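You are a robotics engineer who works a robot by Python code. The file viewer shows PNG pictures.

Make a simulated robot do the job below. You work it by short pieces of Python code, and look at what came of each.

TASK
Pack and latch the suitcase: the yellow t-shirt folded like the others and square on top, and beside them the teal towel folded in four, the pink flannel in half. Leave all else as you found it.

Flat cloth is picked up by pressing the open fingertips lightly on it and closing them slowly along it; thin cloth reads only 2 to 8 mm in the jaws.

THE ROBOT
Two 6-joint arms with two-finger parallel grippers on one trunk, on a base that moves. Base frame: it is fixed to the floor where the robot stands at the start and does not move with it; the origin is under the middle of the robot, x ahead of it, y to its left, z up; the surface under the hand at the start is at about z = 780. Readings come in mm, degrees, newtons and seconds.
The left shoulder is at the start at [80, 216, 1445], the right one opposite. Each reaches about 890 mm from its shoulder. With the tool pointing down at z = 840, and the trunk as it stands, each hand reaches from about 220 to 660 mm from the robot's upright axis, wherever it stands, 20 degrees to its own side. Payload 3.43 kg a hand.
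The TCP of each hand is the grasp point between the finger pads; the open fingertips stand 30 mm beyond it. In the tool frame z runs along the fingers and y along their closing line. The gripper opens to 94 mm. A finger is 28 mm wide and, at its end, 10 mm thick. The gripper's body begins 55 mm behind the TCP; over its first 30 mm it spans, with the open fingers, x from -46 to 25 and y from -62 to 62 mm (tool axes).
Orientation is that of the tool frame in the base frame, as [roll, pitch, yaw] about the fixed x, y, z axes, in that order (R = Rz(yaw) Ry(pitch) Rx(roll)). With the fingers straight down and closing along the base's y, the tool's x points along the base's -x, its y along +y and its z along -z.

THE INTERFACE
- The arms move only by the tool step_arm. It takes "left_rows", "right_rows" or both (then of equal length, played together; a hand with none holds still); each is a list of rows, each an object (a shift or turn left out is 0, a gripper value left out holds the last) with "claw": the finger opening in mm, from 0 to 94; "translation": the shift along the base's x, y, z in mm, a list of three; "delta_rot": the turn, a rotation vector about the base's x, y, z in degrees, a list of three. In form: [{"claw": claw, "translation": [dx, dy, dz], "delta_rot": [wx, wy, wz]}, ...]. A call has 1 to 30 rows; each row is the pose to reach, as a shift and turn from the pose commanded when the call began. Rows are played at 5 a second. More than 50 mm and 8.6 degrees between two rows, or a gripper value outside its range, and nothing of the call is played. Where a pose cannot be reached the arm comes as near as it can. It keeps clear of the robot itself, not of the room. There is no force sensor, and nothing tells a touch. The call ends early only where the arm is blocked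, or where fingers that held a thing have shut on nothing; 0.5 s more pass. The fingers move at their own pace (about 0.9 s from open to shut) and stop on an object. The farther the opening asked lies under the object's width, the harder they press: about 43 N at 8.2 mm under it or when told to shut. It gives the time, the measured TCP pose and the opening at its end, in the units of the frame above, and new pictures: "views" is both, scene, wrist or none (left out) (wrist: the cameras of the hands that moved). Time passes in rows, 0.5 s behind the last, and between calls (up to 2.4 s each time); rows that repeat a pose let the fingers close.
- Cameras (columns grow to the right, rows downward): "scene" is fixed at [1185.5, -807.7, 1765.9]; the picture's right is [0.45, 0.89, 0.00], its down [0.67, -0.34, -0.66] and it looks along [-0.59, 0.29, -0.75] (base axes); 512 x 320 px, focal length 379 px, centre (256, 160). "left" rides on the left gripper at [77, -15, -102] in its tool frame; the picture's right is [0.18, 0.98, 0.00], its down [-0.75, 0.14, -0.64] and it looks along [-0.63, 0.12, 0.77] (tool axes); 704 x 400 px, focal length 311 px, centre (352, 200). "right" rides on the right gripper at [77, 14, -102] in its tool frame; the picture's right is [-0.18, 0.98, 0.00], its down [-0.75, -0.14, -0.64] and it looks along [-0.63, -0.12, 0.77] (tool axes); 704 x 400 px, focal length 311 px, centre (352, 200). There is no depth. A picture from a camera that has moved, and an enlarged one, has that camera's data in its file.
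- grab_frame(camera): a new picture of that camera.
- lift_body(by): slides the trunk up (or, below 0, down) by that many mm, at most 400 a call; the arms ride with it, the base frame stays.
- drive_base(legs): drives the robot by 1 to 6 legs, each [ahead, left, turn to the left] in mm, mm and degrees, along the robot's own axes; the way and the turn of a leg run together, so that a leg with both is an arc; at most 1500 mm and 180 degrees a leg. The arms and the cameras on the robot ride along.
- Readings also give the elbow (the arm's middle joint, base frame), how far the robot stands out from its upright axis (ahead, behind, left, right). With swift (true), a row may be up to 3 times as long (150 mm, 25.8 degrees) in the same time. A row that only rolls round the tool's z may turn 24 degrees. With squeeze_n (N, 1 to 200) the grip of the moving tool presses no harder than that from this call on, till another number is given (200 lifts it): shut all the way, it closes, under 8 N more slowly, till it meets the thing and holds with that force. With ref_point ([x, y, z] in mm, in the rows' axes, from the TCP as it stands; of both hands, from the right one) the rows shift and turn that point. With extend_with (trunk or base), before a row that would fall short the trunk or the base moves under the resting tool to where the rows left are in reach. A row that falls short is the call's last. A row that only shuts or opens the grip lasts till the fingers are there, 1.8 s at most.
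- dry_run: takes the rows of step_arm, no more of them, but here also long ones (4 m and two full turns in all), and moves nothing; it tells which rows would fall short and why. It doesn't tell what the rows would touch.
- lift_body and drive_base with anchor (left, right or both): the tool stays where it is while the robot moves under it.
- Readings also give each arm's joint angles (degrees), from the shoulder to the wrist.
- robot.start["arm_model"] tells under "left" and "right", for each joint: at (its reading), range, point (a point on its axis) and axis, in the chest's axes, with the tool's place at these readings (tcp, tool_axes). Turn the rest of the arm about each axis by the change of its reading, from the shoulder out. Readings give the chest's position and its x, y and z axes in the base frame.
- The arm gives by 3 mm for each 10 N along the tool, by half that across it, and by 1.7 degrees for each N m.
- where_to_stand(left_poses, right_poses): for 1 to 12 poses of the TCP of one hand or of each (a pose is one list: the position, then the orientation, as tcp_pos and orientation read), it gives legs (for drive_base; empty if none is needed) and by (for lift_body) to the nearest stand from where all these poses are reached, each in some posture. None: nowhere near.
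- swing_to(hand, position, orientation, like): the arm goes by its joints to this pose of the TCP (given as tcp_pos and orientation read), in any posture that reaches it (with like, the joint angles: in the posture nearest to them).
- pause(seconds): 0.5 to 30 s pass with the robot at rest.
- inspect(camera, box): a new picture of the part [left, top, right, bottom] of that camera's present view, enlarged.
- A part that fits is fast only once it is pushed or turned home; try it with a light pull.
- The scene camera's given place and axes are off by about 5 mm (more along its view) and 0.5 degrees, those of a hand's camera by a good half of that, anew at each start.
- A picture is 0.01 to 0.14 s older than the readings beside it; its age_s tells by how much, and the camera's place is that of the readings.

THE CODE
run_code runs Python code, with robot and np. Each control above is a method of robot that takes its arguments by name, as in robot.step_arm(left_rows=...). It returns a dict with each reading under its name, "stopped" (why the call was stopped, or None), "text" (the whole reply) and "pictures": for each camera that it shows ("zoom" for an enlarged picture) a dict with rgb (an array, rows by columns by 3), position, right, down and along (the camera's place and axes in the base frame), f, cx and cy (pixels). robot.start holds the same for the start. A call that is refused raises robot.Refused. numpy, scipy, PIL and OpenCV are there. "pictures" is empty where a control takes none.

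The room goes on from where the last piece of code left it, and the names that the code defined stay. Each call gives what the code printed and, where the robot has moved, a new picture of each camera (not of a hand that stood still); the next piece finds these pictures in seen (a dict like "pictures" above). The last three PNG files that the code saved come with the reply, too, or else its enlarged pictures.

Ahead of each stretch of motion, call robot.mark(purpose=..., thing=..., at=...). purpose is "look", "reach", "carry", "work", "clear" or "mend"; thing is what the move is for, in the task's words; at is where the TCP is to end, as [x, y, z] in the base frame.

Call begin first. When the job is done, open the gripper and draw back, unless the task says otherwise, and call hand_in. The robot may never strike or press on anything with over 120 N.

Request:
begin()

```text
The code runs in /workdir/runs/start0.
t: 0.0
left_tcp_pos: [527.9, 64.8, 1008.1]
left_orientation: [-180.0, 0.0, 180.0]
left_finger_gap: 94.0
left_joint angles: [-18.6, 21.3, 0.0, 92.1, 0.0, -113.4, 18.6]
left_elbow: [238.0, 163.0, 1121.0]
right_tcp_pos: [502.6, -393.0, 957.3]
right_orientation: [-180.0, 0.1, -180.0]
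right_finger_gap: 94.0
right_joint angles: [22.8, 17.2, 0.0, 88.9, 0.1, -106.0, -22.8]
right_elbow: [211.0, -271.0, 1110.0]
trunk travel left (down, up): [-777.0, 63.0]
robot x, y, heading: [-2.8, 1.5, 0.0]
stands out: [580.0, 330.0, 300.0, 460.0]
chest position: [0.3, -0.1, 1445.2]
chest axes: [[1.0, 0.0, -0.0002], [0.0, 1.0, 0.0001], [0.0002, -0.0001, 1.0]]
at 0 s; pictures: scene, right, left
```

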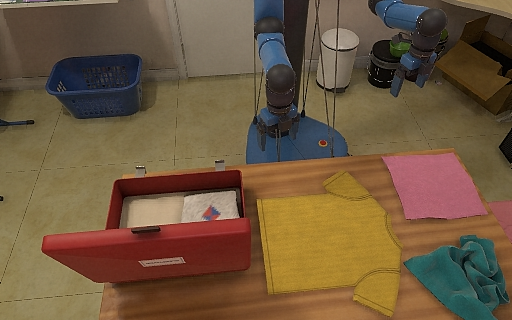

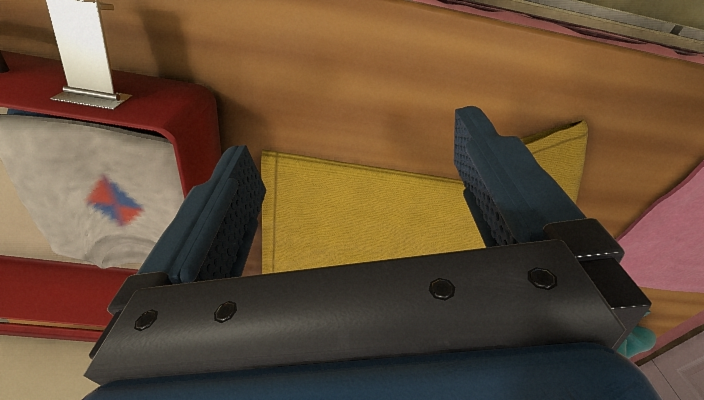

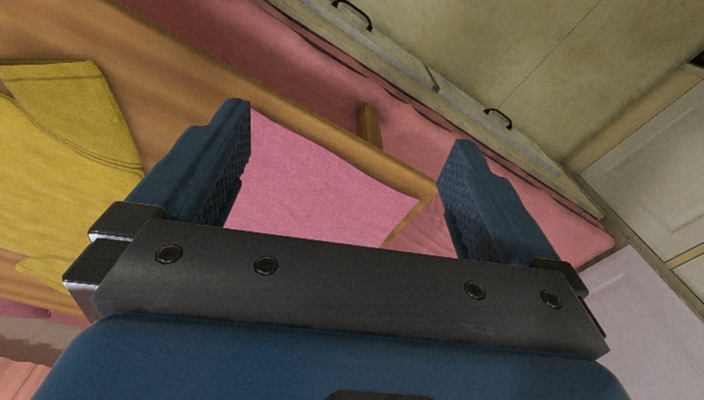

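```python
import numpy as np, json
from PIL import Image
print(robot.start.keys())
for k,v in robot.start.items():
    if k not in('pictures',): print(k, v if k!='text' else '')
for c,p in robot.start['pictures'].items():
    print(c,{k:(v if k!='rgb' else v.shape) for k,v in p.items()})
r=robot.inspect(camera='scene',box=[30,140,270,300]); print(r['text'])
r=robot.inspect(camera='scene',box=[240,140,430,320]); print(r['text'])
r=robot.inspect(camera='scene',box=[362,140,512,320]); print(r['text'])
```

```text
dict_keys(['stopped', 'text', 't', 'left_tcp_pos', 'left_orientation', 'left_finger_gap', 'left_joint angles', 'left_elbow', 'right_tcp_pos', 'right_orientation', 'right_finger_gap', 'right_joint angles', 'right_elbow', 'trunk travel left (down, up)', 'robot x, y, heading', 'stands out', 'chest position', 'chest axes', 'pictures', 'arm_model'])
stopped None
text 
t 0.0
left_tcp_pos [527.9, 64.8, 1008.1]
left_orientation [-180.0, 0.0, 180.0]
left_finger_gap 94.0
left_joint angles [-18.6, 21.3, 0.0, 92.1, 0.0, -113.4, 18.6]
left_elbow [238.0, 163.0, 1121.0]
right_tcp_pos [502.6, -393.0, 957.3]
right_orientation [-180.0, 0.1, -180.0]
right_finger_gap 94.0
right_joint angles [22.8, 17.2, 0.0, 88.9, 0.1, -106.0, -22.8]
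right_elbow [211.0, -271.0, 1110.0]
trunk travel left (down, up) [-777.0, 63.0]
robot x, y, heading [-2.8, 1.5, 0.0]
stands out [580.0, 330.0, 300.0, 460.0]
chest position [0.3, -0.1, 1445.2]
chest axes [[1.0, 0.0, -0.0002], [0.0, 1.0, 0.0001], [0.0002, -0.0001, 1.0]]
arm_model {'left': {'at': [-18.62, 21.33, 0.0, 92.06, -0.01, -113.41, 18.62], 'range': [[-107.0, 107.0], [-66.0, 124.0], [0.0, 0.0], [2.0, 147.0], [-164.0, 164.0], [-115.0, 115.0], [-172.0, 172.0]], 'point': [[79.6, 215.7, 102.1], [79.6, 215.7, 0.2], [117.2, 203.1, -101.1], [237.4, 162.6, -323.9], [339.7, 128.1, -317.5], [527.5, 64.9, -231.7], [527.5, 64.9, -301.7]], 'axis': [[-0.0002, 0.0001, 1.0], [-0.3193, -0.9477, 0.0], [0.0, 0.0, 0.0], [-0.3193, -0.9477, 0.0], [-0.8697, 0.293, -0.3973], [-0.3192, -0.9477, -0.0002], [0.0, -0.0002, 1.0]], 'slides': [False, False, False, False, False, False, False], 'tcp': [527.5, 64.9, -436.7], 'tool_axes': [[-1.0, -0.0001, 0.0], [-0.0001, 1.0, 0.0002], [0.0, 0.0002, -1.0]]}, 'right': {'at': [22.8, 17.19, 0.0, 88.93, 0.07, -106.04, -22.8], 'range': [[-107.0, 107.0], [-66.0, 124.0], [0.0, 0.0], [2.0, 147.0], [-164.0, 164.0], [-115.0, 115.0], [-172.0, 172.0]], 'point': [[79.6, -215.5, 102.1], [79.6, -215.5, 0.2], [109.3, -228.0, -103.6], [211.0, -270.8, -335.0], [310.5, -312.6, -342.4], [501.7, -393.0, -282.4], [501.9, -392.9, -352.4]], 'axis': [[0.0002, -0.0001, -1.0], [-0.3876, -0.9218, 0.0], [0.0, 0.0, 0.0], [-0.3876, -0.9218, 0.0], [0.8855, -0.3723, 0.2778], [-0.3873, -0.922, -0.0013], [0.0019, 0.0006, -1.0]], 'slides': [False, False, False, False, False, False, False], 'tcp': [502.1, -392.9, -487.4], 'tool_axes': [[-1.0, -0.0003, -0.0019], [-0.0003, 1.0, 0.0006], [0.0019, 0.0006, -1.0]]}}
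scene {'position': array([1185.5, -807.7, 1765.9]), 'right': array([0.4482, 0.8939, 0.    ]), 'down': array([ 0.6737, -0.3378, -0.6572]), 'along': array([-0.5875,  0.2946, -0.7537]), 'f': 378.7, 'cx': 256.0, 'cy': 160.0, 'age_s': 0.025, 'rgb': (320, 512, 3)}
right {'position': array([ 426.5, -378.2, 1059.3]), 'right': array([0.1829, 0.9832, 0.003 ]), 'down': array([ 0.7534, -0.1421,  0.642 ]), 'along': array([ 0.6316, -0.1152, -0.7667]), 'f': 310.9, 'cx': 352.0, 'cy': 200.0, 'age_s': 0.034, 'rgb': (400, 704, 3)}
left {'position': array([ 451.7,   51.5, 1108.6]), 'right': array([-0.185 ,  0.9827,  0.0028]), 'down': array([0.7543, 0.1403, 0.6414]), 'along': array([ 0.6299,  0.1207, -0.7672]), 'f': 310.9, 'cx': 352.0, 'cy': 200.0, 'age_s': 0.052, 'rgb': (400, 704, 3)}
2.00 times; it has an f, cx and cy of its own
1.78 times; it has an f, cx and cy of its own
1.78 times; it has an f, cx and cy of its own
at 0 s; pictures: 002_zoom.png, 003_zoom.png, 004_zoom.png
```

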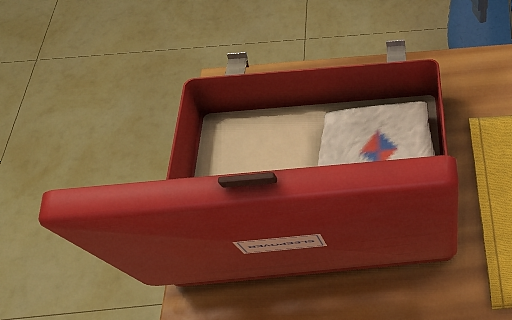

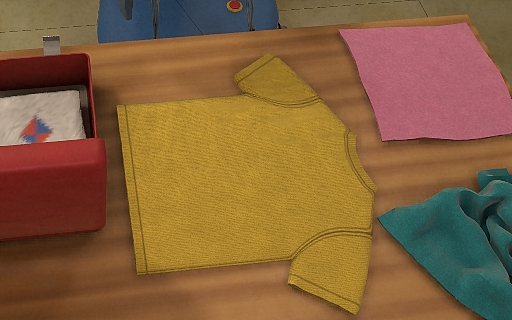

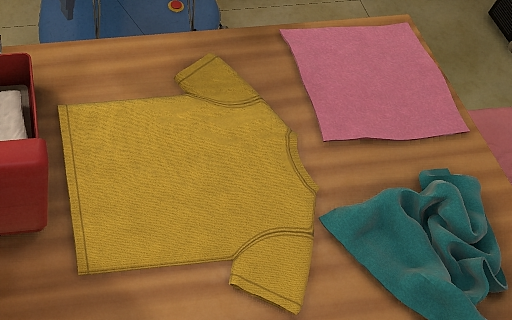

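```python
import cv2
def ray(p,u,v):
    d=np.array(p['along'])+np.array(p['right'])*(u-p['cx'])/p['f']+np.array(p['down'])*(v-p['cy'])/p['f']
    return np.array(p['position']),d/np.linalg.norm(d)
def bp(p,u,v,z=780):
    o,d=ray(p,u,v); return o+d*(z-o[2])/d[2]
def proj(p,X):
    X=np.asarray(X,float)-np.array(p['position'])
    a=X@np.array(p['along'])
    return np.stack([p['cx']+p['f']*(X@np.array(p['right']))/a,p['cy']+p['f']*(X@np.array(p['down']))/a],-1)
def tri(obs):
    A=np.zeros((3,3));b=np.zeros(3)
    for p,u,v in obs:
        o,d=ray(p,u,v);M=np.eye(3)-np.outer(d,d);A+=M;b+=M@o
    X=np.linalg.solve(A,b)
    return X,[np.round(proj(p,X)-[u,v],1) for p,u,v in obs]
def ortho(ps,xr,yr,z=780,s=1.0,name='o.png',grid=50):
    # image: up=+x, left=+y
    if isinstance(ps,dict): ps=[ps]
    H=int((xr[1]-xr[0])*s);W=int((yr[1]-yr[0])*s)
    xs=xr[1]-(np.arange(H)+.5)/s; ys=yr[1]-(np.arange(W)+.5)/s
    P=np.stack(list(np.meshgrid(xs,ys,indexing='ij'))+[np.full((H,W),z)],-1)
    out=np.zeros((H,W,3),np.uint8)
    for p in ps:
        uv=proj(p,P).astype(np.float32)-0.5
        h,w=p['rgb'].shape[:2]
        m=(uv[...,0]>=0)&(uv[...,0]<=w-1)&(uv[...,1]>=0)&(uv[...,1]<=h-1)&(((P-p['position'])@np.array(p['along']))>0)
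        im=cv2.remap(np.ascontiguousarray(p['rgb']),uv[...,0],uv[...,1],cv2.INTER_CUBIC)
        out[m]=im[m]
    if grid:
        ov=out.copy()
        for x in range(int(np.ceil(xr[0]/grid))*grid,int(xr[1]),grid):
            r=int((xr[1]-x)*s); cv2.line(ov,(0,r),(W,r),(255,255,255),1)
        for y in range(int(np.ceil(yr[0]/grid))*grid,int(yr[1]),grid):
            c=int((yr[1]-y)*s); cv2.line(ov,(c,0),(c,H),(255,255,255),1)
        out=cv2.addWeighted(out,.75,ov,.25,0)
        for x in range(int(np.ceil(xr[0]/grid))*grid,int(xr[1]),grid):
            r=int((xr[1]-x)*s); cv2.putText(out,str(x),(2,r-2),cv2.FONT_HERSHEY_SIMPLEX,.38,(255,255,255),1,cv2.LINE_AA)
        for y in range(int(np.ceil(yr[0]/grid))*grid,int(yr[1]),grid):
            c=int((yr[1]-y)*s); cv2.putText(out,str(y),(c+2,11),cv2.FONT_HERSHEY_SIMPLEX,.38,(255,255,255),1,cv2.LINE_AA)
    Image.fromarray(out).save(name); return out
def zoom(cam,box):
    return robot.inspect(camera=cam,box=[int(b) for b in box])['pictures']['zoom']
def scene_tiles(boxes=None):
    ps=[robot.grab_frame(camera='scene')['pictures']['scene']]
    if boxes is None:
        boxes=[[u,v,u+128,v+80] for u in (20,112,208,300,384) for v in (120,180,240)]
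    for b in boxes: ps.append(zoom('scene',b))
    return ps
S0=scene_tiles()
L0=robot.start['pictures']['left'];R0=robot.start['pictures']['right']
o=ortho(S0,(250,1000),(-950,450),s=1.0)
z=zoom('scene',[110,150,250,238]); Image.fromarray(z['rgb']).resize((1024,640),Image.LANCZOS).save('a.png')
z=zoom('right',[0,0,256,330]); print(z['rgb'].shape); Image.fromarray(z['rgb']).save('b.png')
```

```text
(400, 704, 3)
at 0 s; pictures: o.png, a.png, b.png
```

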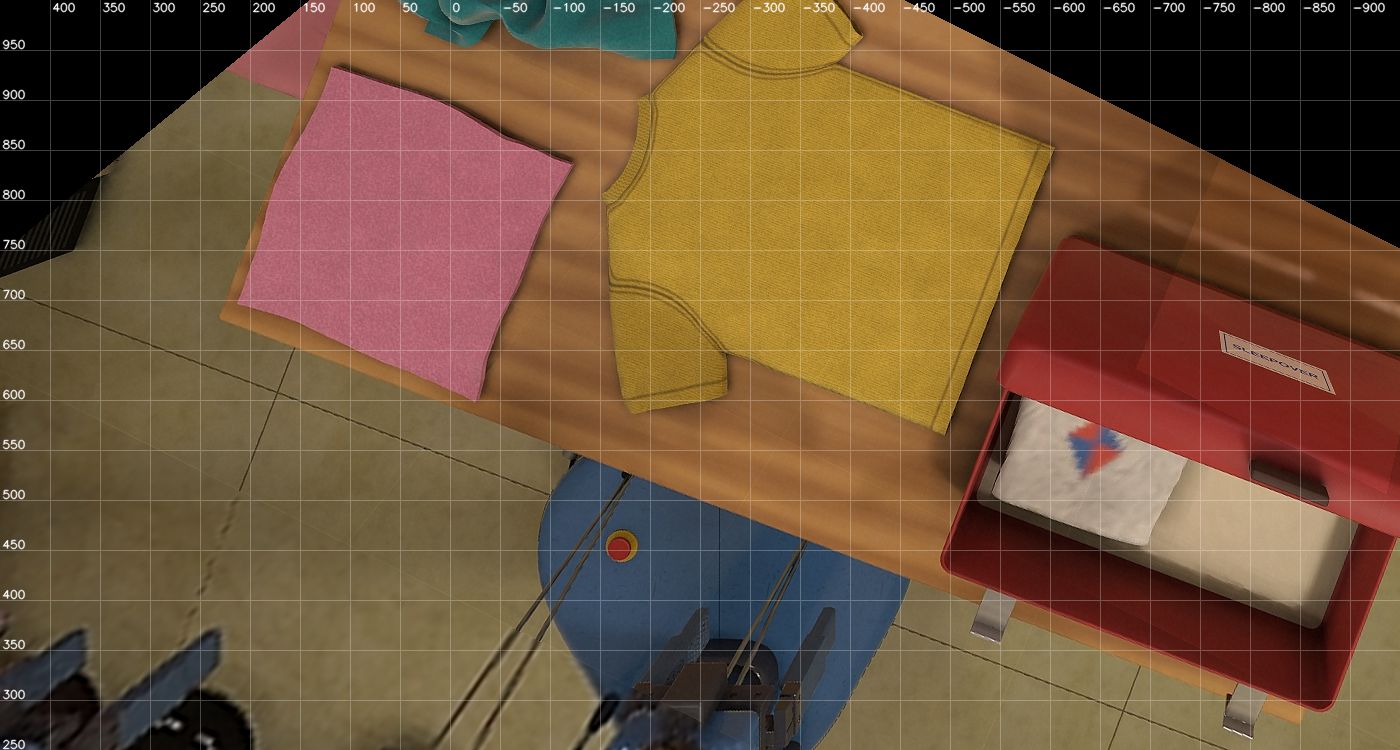

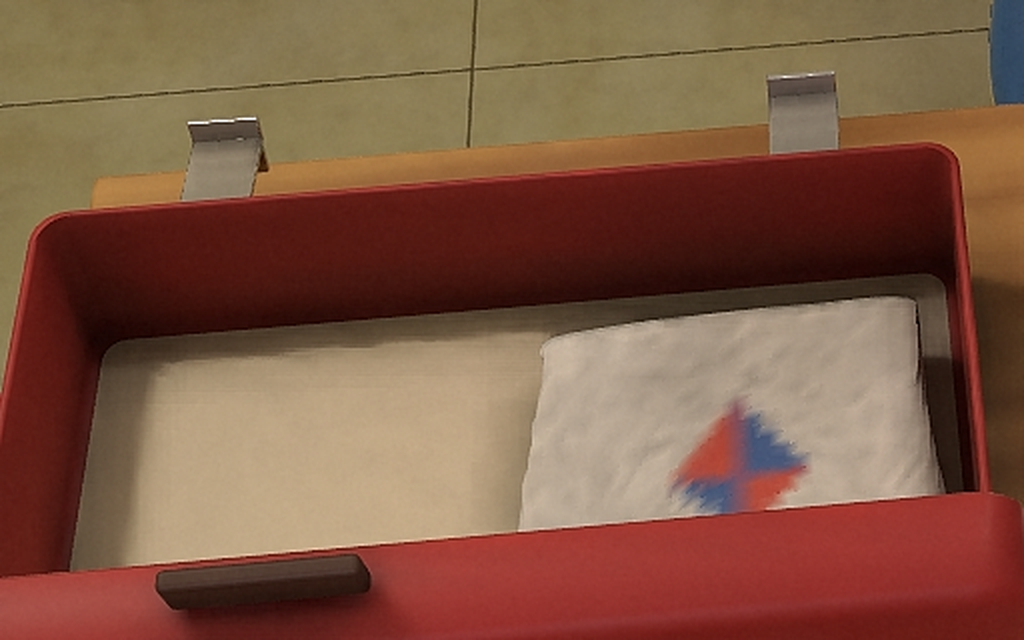

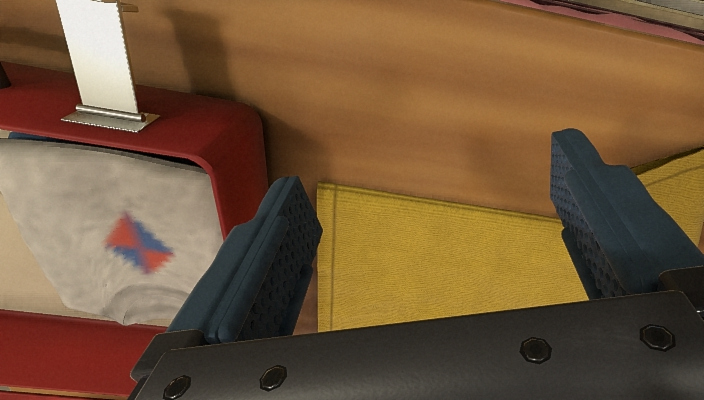

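```python
def save(p,name,rot=False,sc=1.5):
    im=Image.fromarray(p['rgb'])
    if rot: im=im.rotate(180)
    im=im.resize((int(im.width*sc),int(im.height*sc)),Image.LANCZOS); im.save(name)
zR1=zoom('right',[0,100,300,290]); save(zR1,'a.png',rot=True)
zR2=zoom('right',[0,0,220,125]); save(zR2,'b.png',rot=True)
z=zoom('scene',[392,225,512,320]); save(z,'c.png',sc=2)
```

```text
at 0 s; pictures: a.png, b.png, c.png
```

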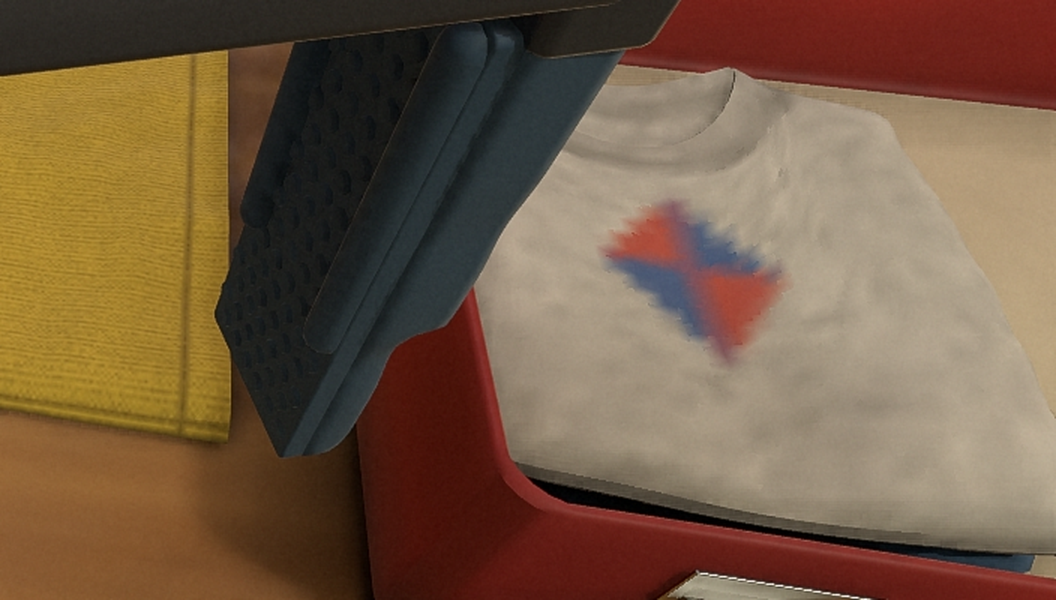

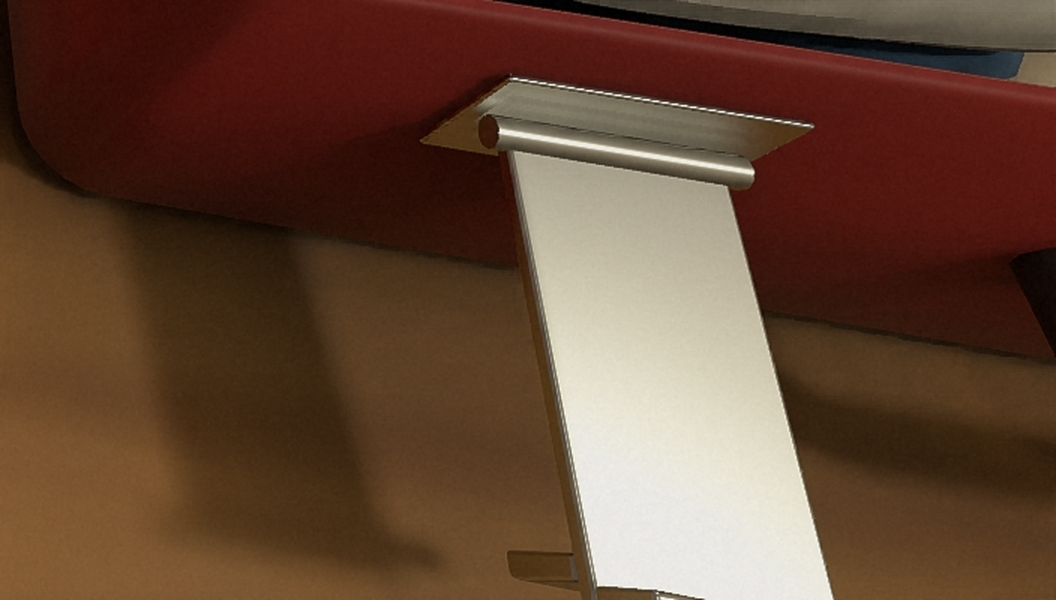

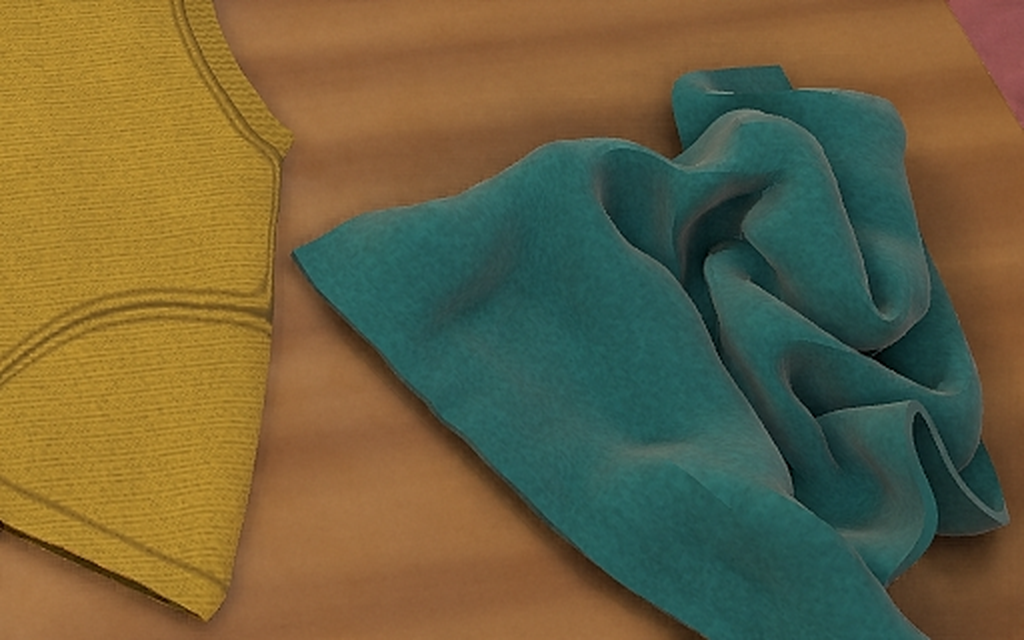

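```python
def gridsave(p,name,sc=2,step=50):
    im=cv2.resize(p['rgb'],None,fx=sc,fy=sc,interpolation=cv2.INTER_CUBIC)
    h,w=p['rgb'].shape[:2]
    for u in range(0,w,step):
        cv2.line(im,(int(u*sc),0),(int(u*sc),8),(255,255,255),1); cv2.putText(im,str(u),(int(u*sc)+2,20),cv2.FONT_HERSHEY_SIMPLEX,.4,(255,255,255),1)
    for v in range(0,h,step):
        cv2.line(im,(0,int(v*sc)),(8,int(v*sc)),(255,255,255),1); cv2.putText(im,str(v),(10,int(v*sc)+4),cv2.FONT_HERSHEY_SIMPLEX,.4,(255,255,255),1)
    Image.fromarray(im).save(name)
a=ortho(R0,(480,800),(-620,-100),s=2,name='a.png')
b=ortho(S0,(480,800),(-620,-100),s=2,name='b.png')
c=ortho(L0,(480,1000),(-420,260),s=1.5,name='c.png')
```

```text
at 0 s; pictures: a.png, b.png, c.png
```

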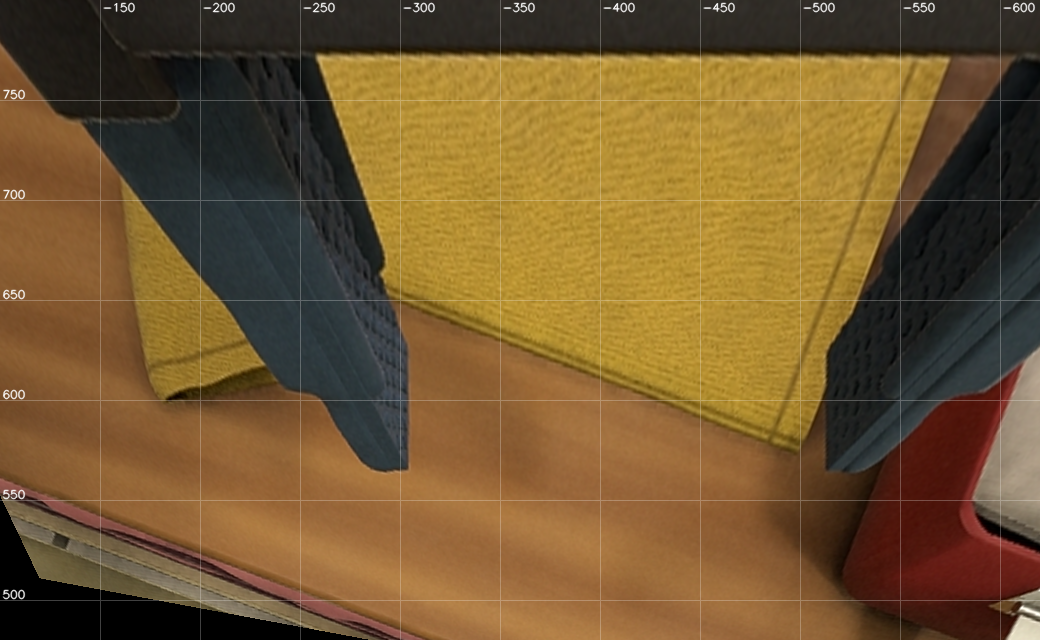

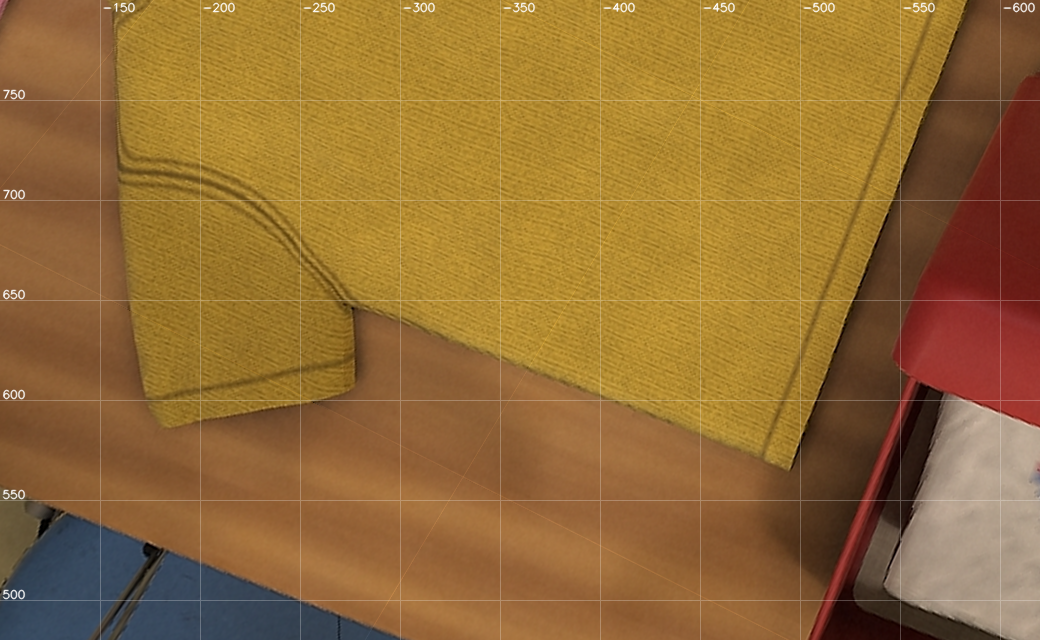

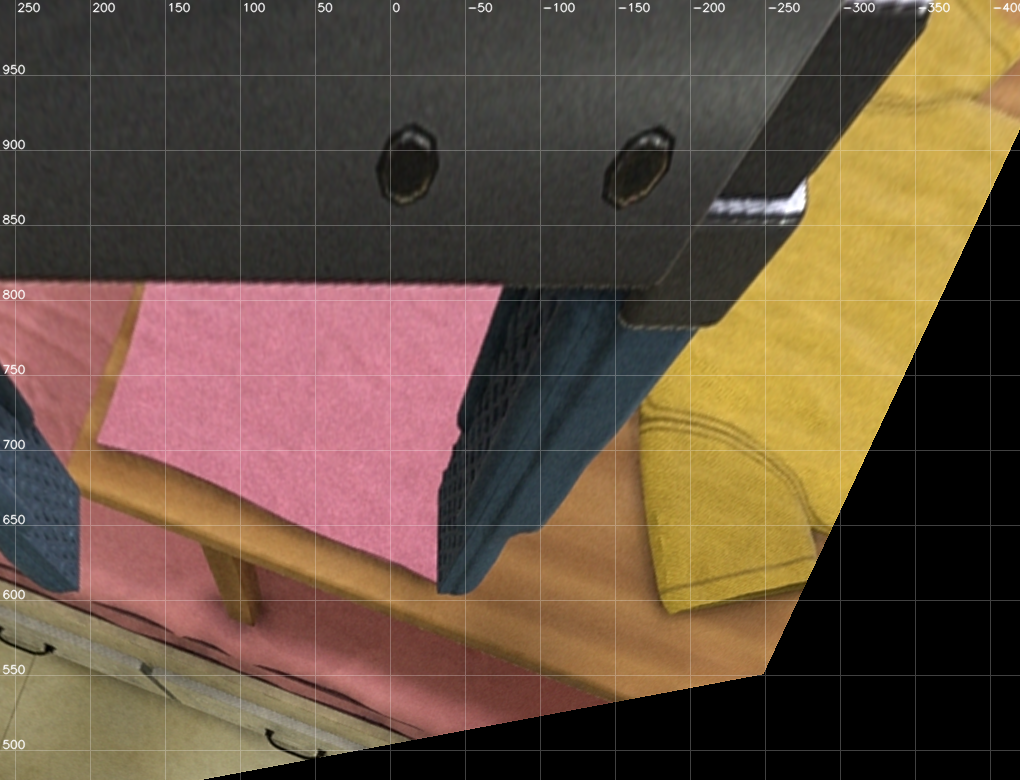

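```python
z=zoom('scene',[190,0,470,175]); save(z,'a.png',sc=2)
TH=np.radians(-20.8)
def Rz(a): c,s=np.cos(a),np.sin(a); return np.array([[c,-s,0],[s,c,0],[0,0,1]])
RT=Rz(TH)
def T2B(v): return RT@np.asarray(v,float)
def B2T(v): return RT.T@np.asarray(v,float)
def camT(p):
    q=dict(p)
    for k in('position','right','down','along'): q[k]=B2T(p[k])
    return q
def orthoT(ps,*a,**k):
    if isinstance(ps,dict): ps=[ps]
    return ortho([camT(p) for p in ps],*a,**k)
o=orthoT(S0,(500,1200),(-760,520),z=784,s=1.15,name='b.png')
```

```text
at 0 s; pictures: a.png, b.png
```

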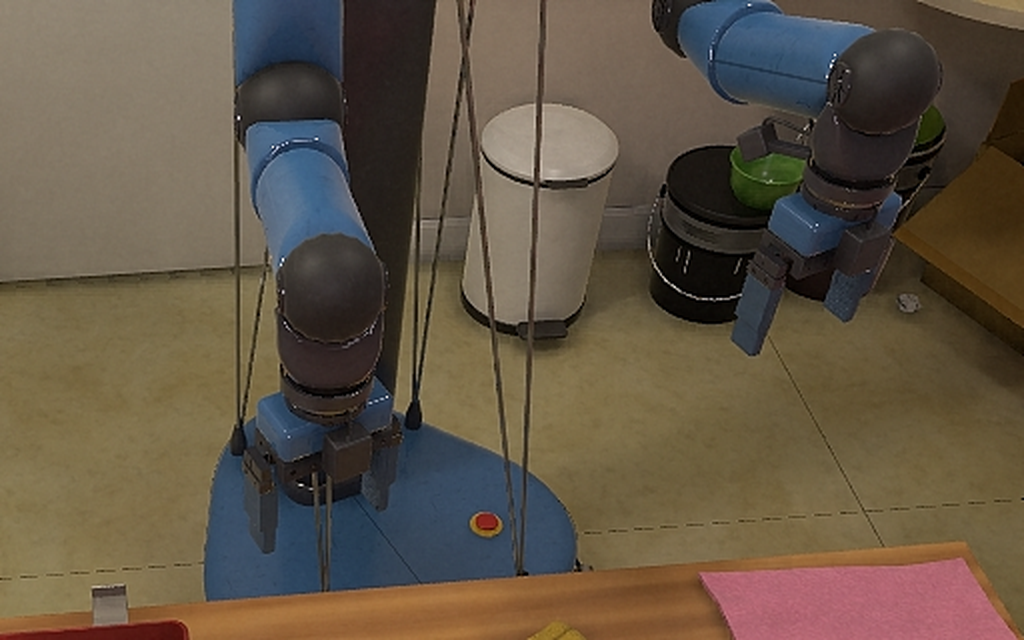

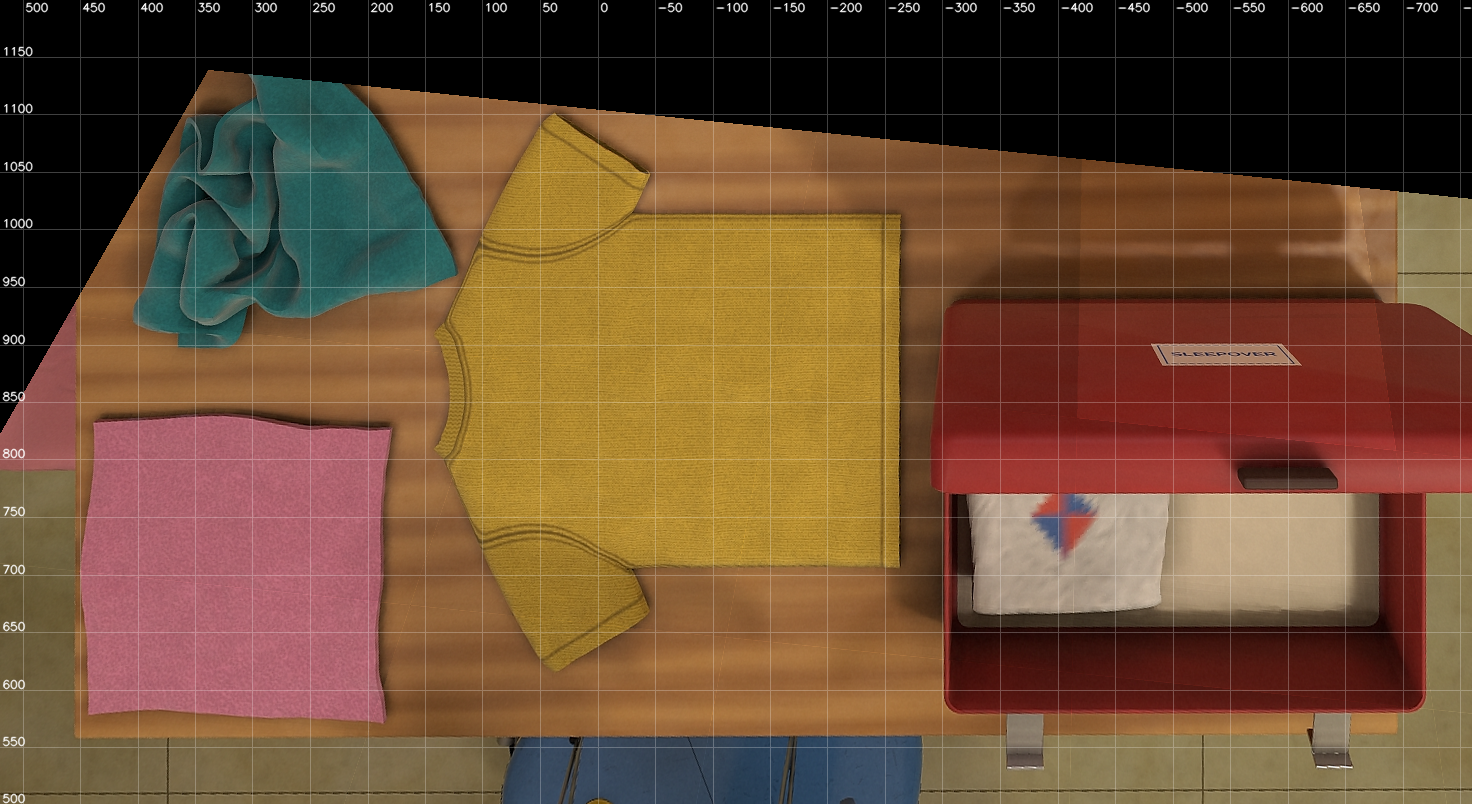

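```python
zb=z
for zz in (150,200,250,300,350):
    print(zz,[np.round(bp(zb,u/2,v/2,zz)[:2]) for u,v in [(413,425),(238,450),(522,575),(486,523),(578,560),(205,580),(322,490),(420,583),(360,505)]])
# stays: ray intersections at heights
for nm,(u,v) in dict(LF1=(465,0),LF2=(543,0),LFm=(528,420),RF1=(315,475),RF2=(327,475),LR=(472,0)).items():
    print(nm,[np.round(bp(zb,u/2,v/2,zz)) for zz in (500,780,1000,1200)])
a=orthoT(R0,(560,900),(-720,-250),z=815,s=2,name='a.png')
b=orthoT(S0,(560,900),(-720,-250),z=815,s=2,name='b.png')
```

```text
150 [array([-269.,  252.]), array([-348.,  -45.]), array([103., 224.]), array([-16., 236.]), array([116., 321.]), array([-109., -222.]), array([-201.,   36.]), array([46., 73.]), array([-142.,   75.])]
200 [array([-224.,  219.]), array([-301.,  -69.]), array([137., 192.]), array([ 21., 203.]), array([149., 286.]), array([ -69., -240.]), array([-158.,   10.]), array([81., 46.]), array([-101.,   47.])]
250 [array([-179.,  186.]), array([-253.,  -92.]), array([170., 160.]), array([ 58., 171.]), array([182., 251.]), array([ -29., -258.]), array([-115.,  -16.]), array([116.,  19.]), array([-60.,  20.])]
300 [array([-134.,  154.]), array([-206., -116.]), array([204., 128.]), array([ 95., 139.]), array([215., 216.]), array([  11., -276.]), array([-72., -43.]), array([152.,  -8.]), array([-19.,  -7.])]
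350 [array([-89., 121.]), array([-158., -140.]), array([237.,  96.]), array([132., 107.]), array([249., 181.]), array([  51., -294.]), array([-29., -69.]), array([187., -36.]), array([ 22., -35.])]
LF1 [array([-941.,  739.,  500.]), array([-471.,  397.,  780.]), array([-101.,  128., 1000.]), array([ 235., -116., 1200.])]
LF2 [array([-874.,  873.,  500.]), array([-419.,  501.,  780.]), array([ -61.,  209., 1000.]), array([ 265.,  -56., 1200.])]
LFm [array([107., 167., 500.]), array([346., -49., 780.]), array([ 533., -218., 1000.]), array([ 704., -372., 1200.])]
RF1 [array([  71., -142.,  500.]), array([ 318., -289.,  780.]), array([ 511., -405., 1000.]), array([ 687., -510., 1200.])]
RF2 [array([  78., -128.,  500.]), array([ 323., -278.,  780.]), array([ 516., -396., 1000.]), array([ 691., -504., 1200.])]
LR [array([-935.,  751.,  500.]), array([-466.,  406.,  780.]), array([ -98.,  135., 1000.]), array([ 237., -111., 1200.])]
at 0 s; pictures: a.png, b.png
```

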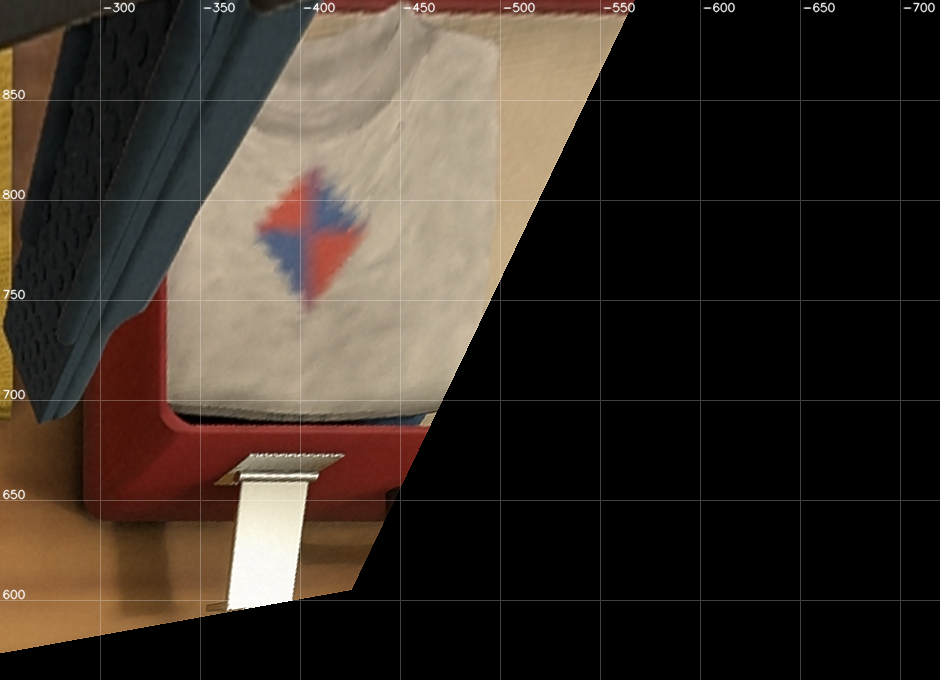

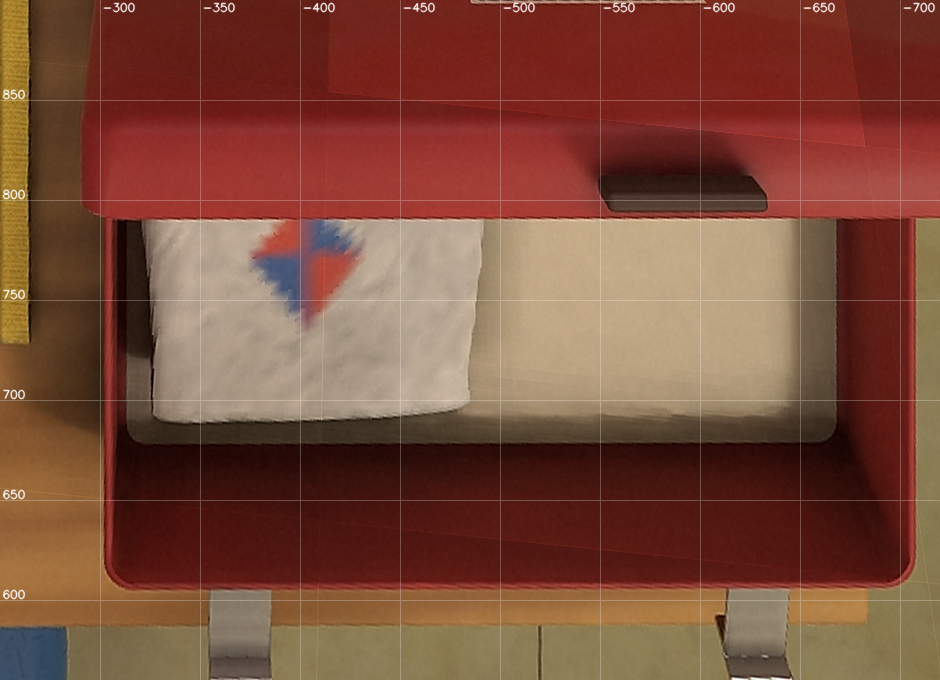

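```python
save(L0,'a.png',rot=True,sc=2)
save(R0,'b.png',rot=True,sc=2)
o=orthoT([R0,L0],(-200,1800),(-800,1400),z=0,s=.55,name='c.png',grid=200)
```

```text
at 0 s; pictures: a.png, b.png, c.png
```

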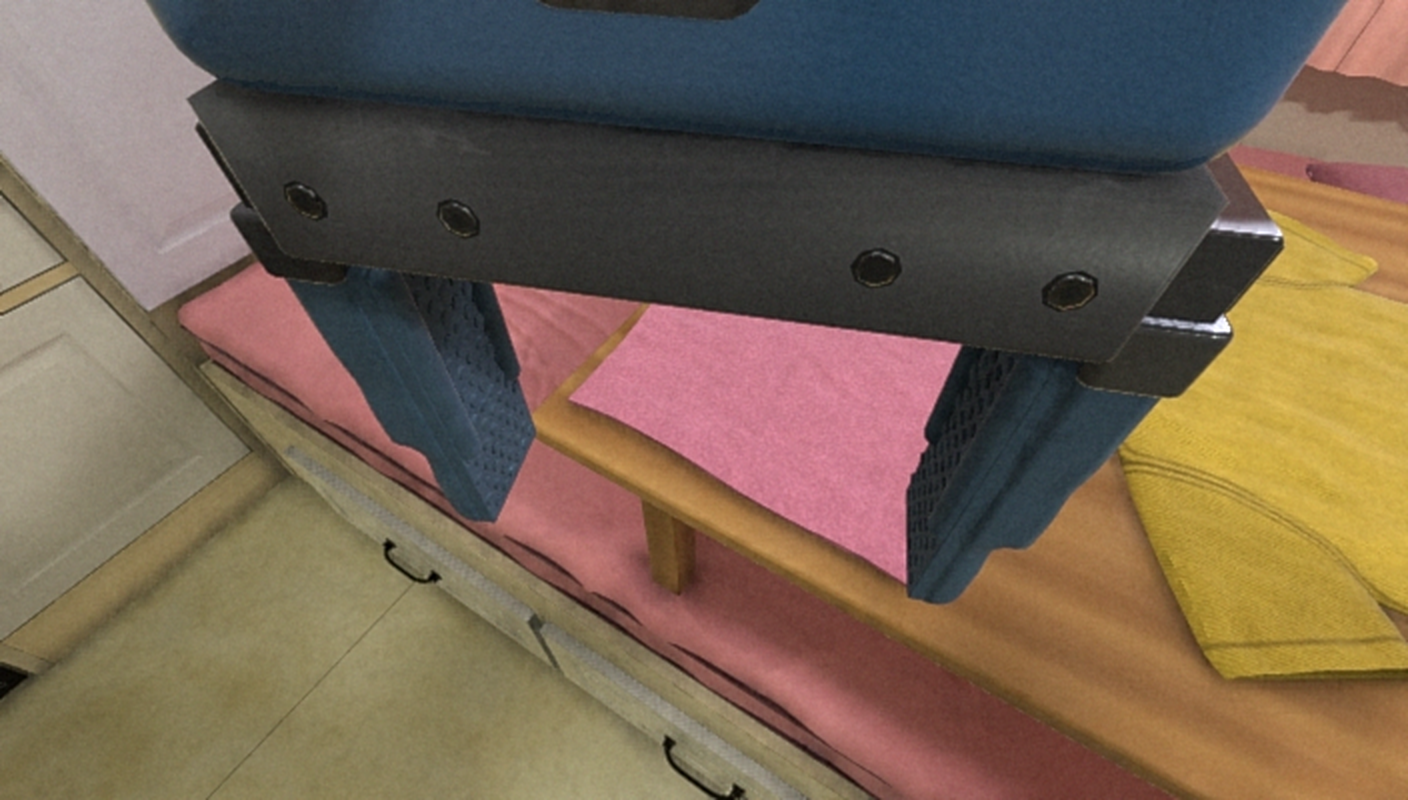

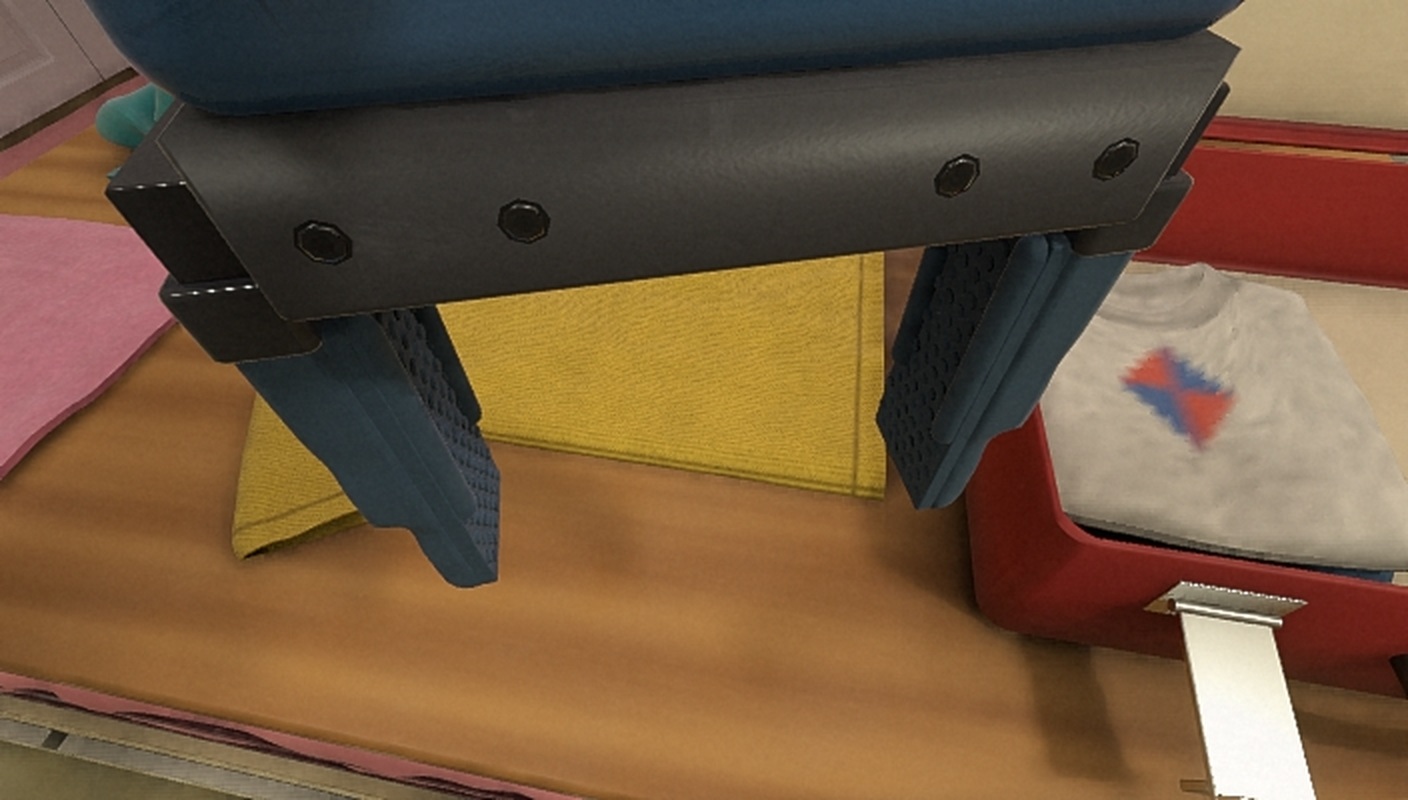

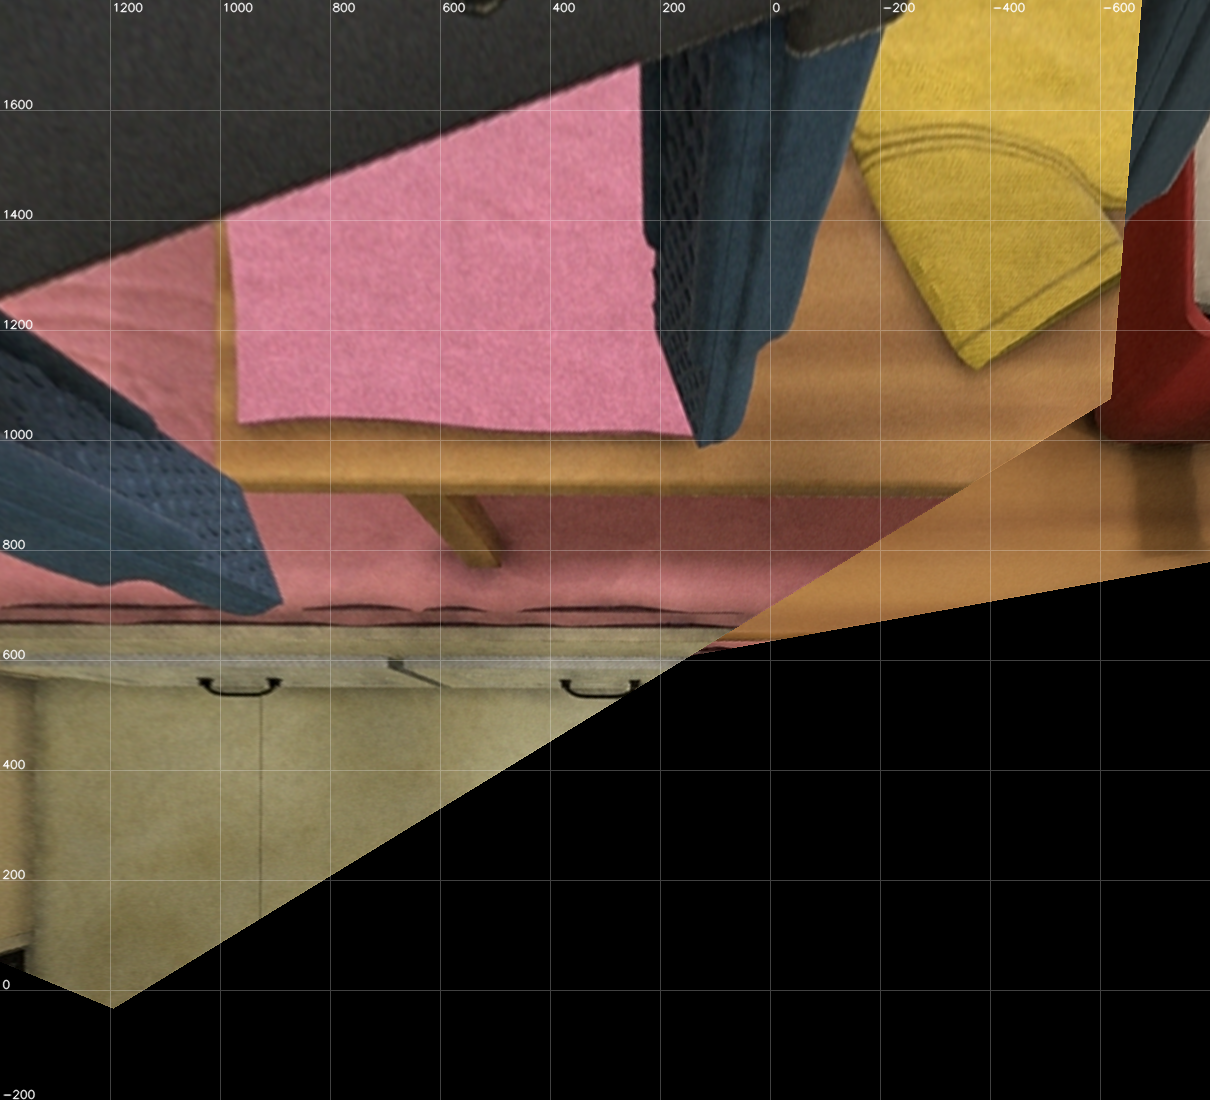

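```python
zb2=zoom('scene',[235,95,365,176]); save(zb2,'a.png',sc=2)
o=ortho([zb,zb2],(-400,400),(-400,400),z=285,s=1,name='b.png',grid=100)
zl=zoom('left',[300,0,560,148]); gridsave(zl,'c.png',sc=1.5)
```

```text
at 0 s; pictures: a.png, b.png, c.png
```

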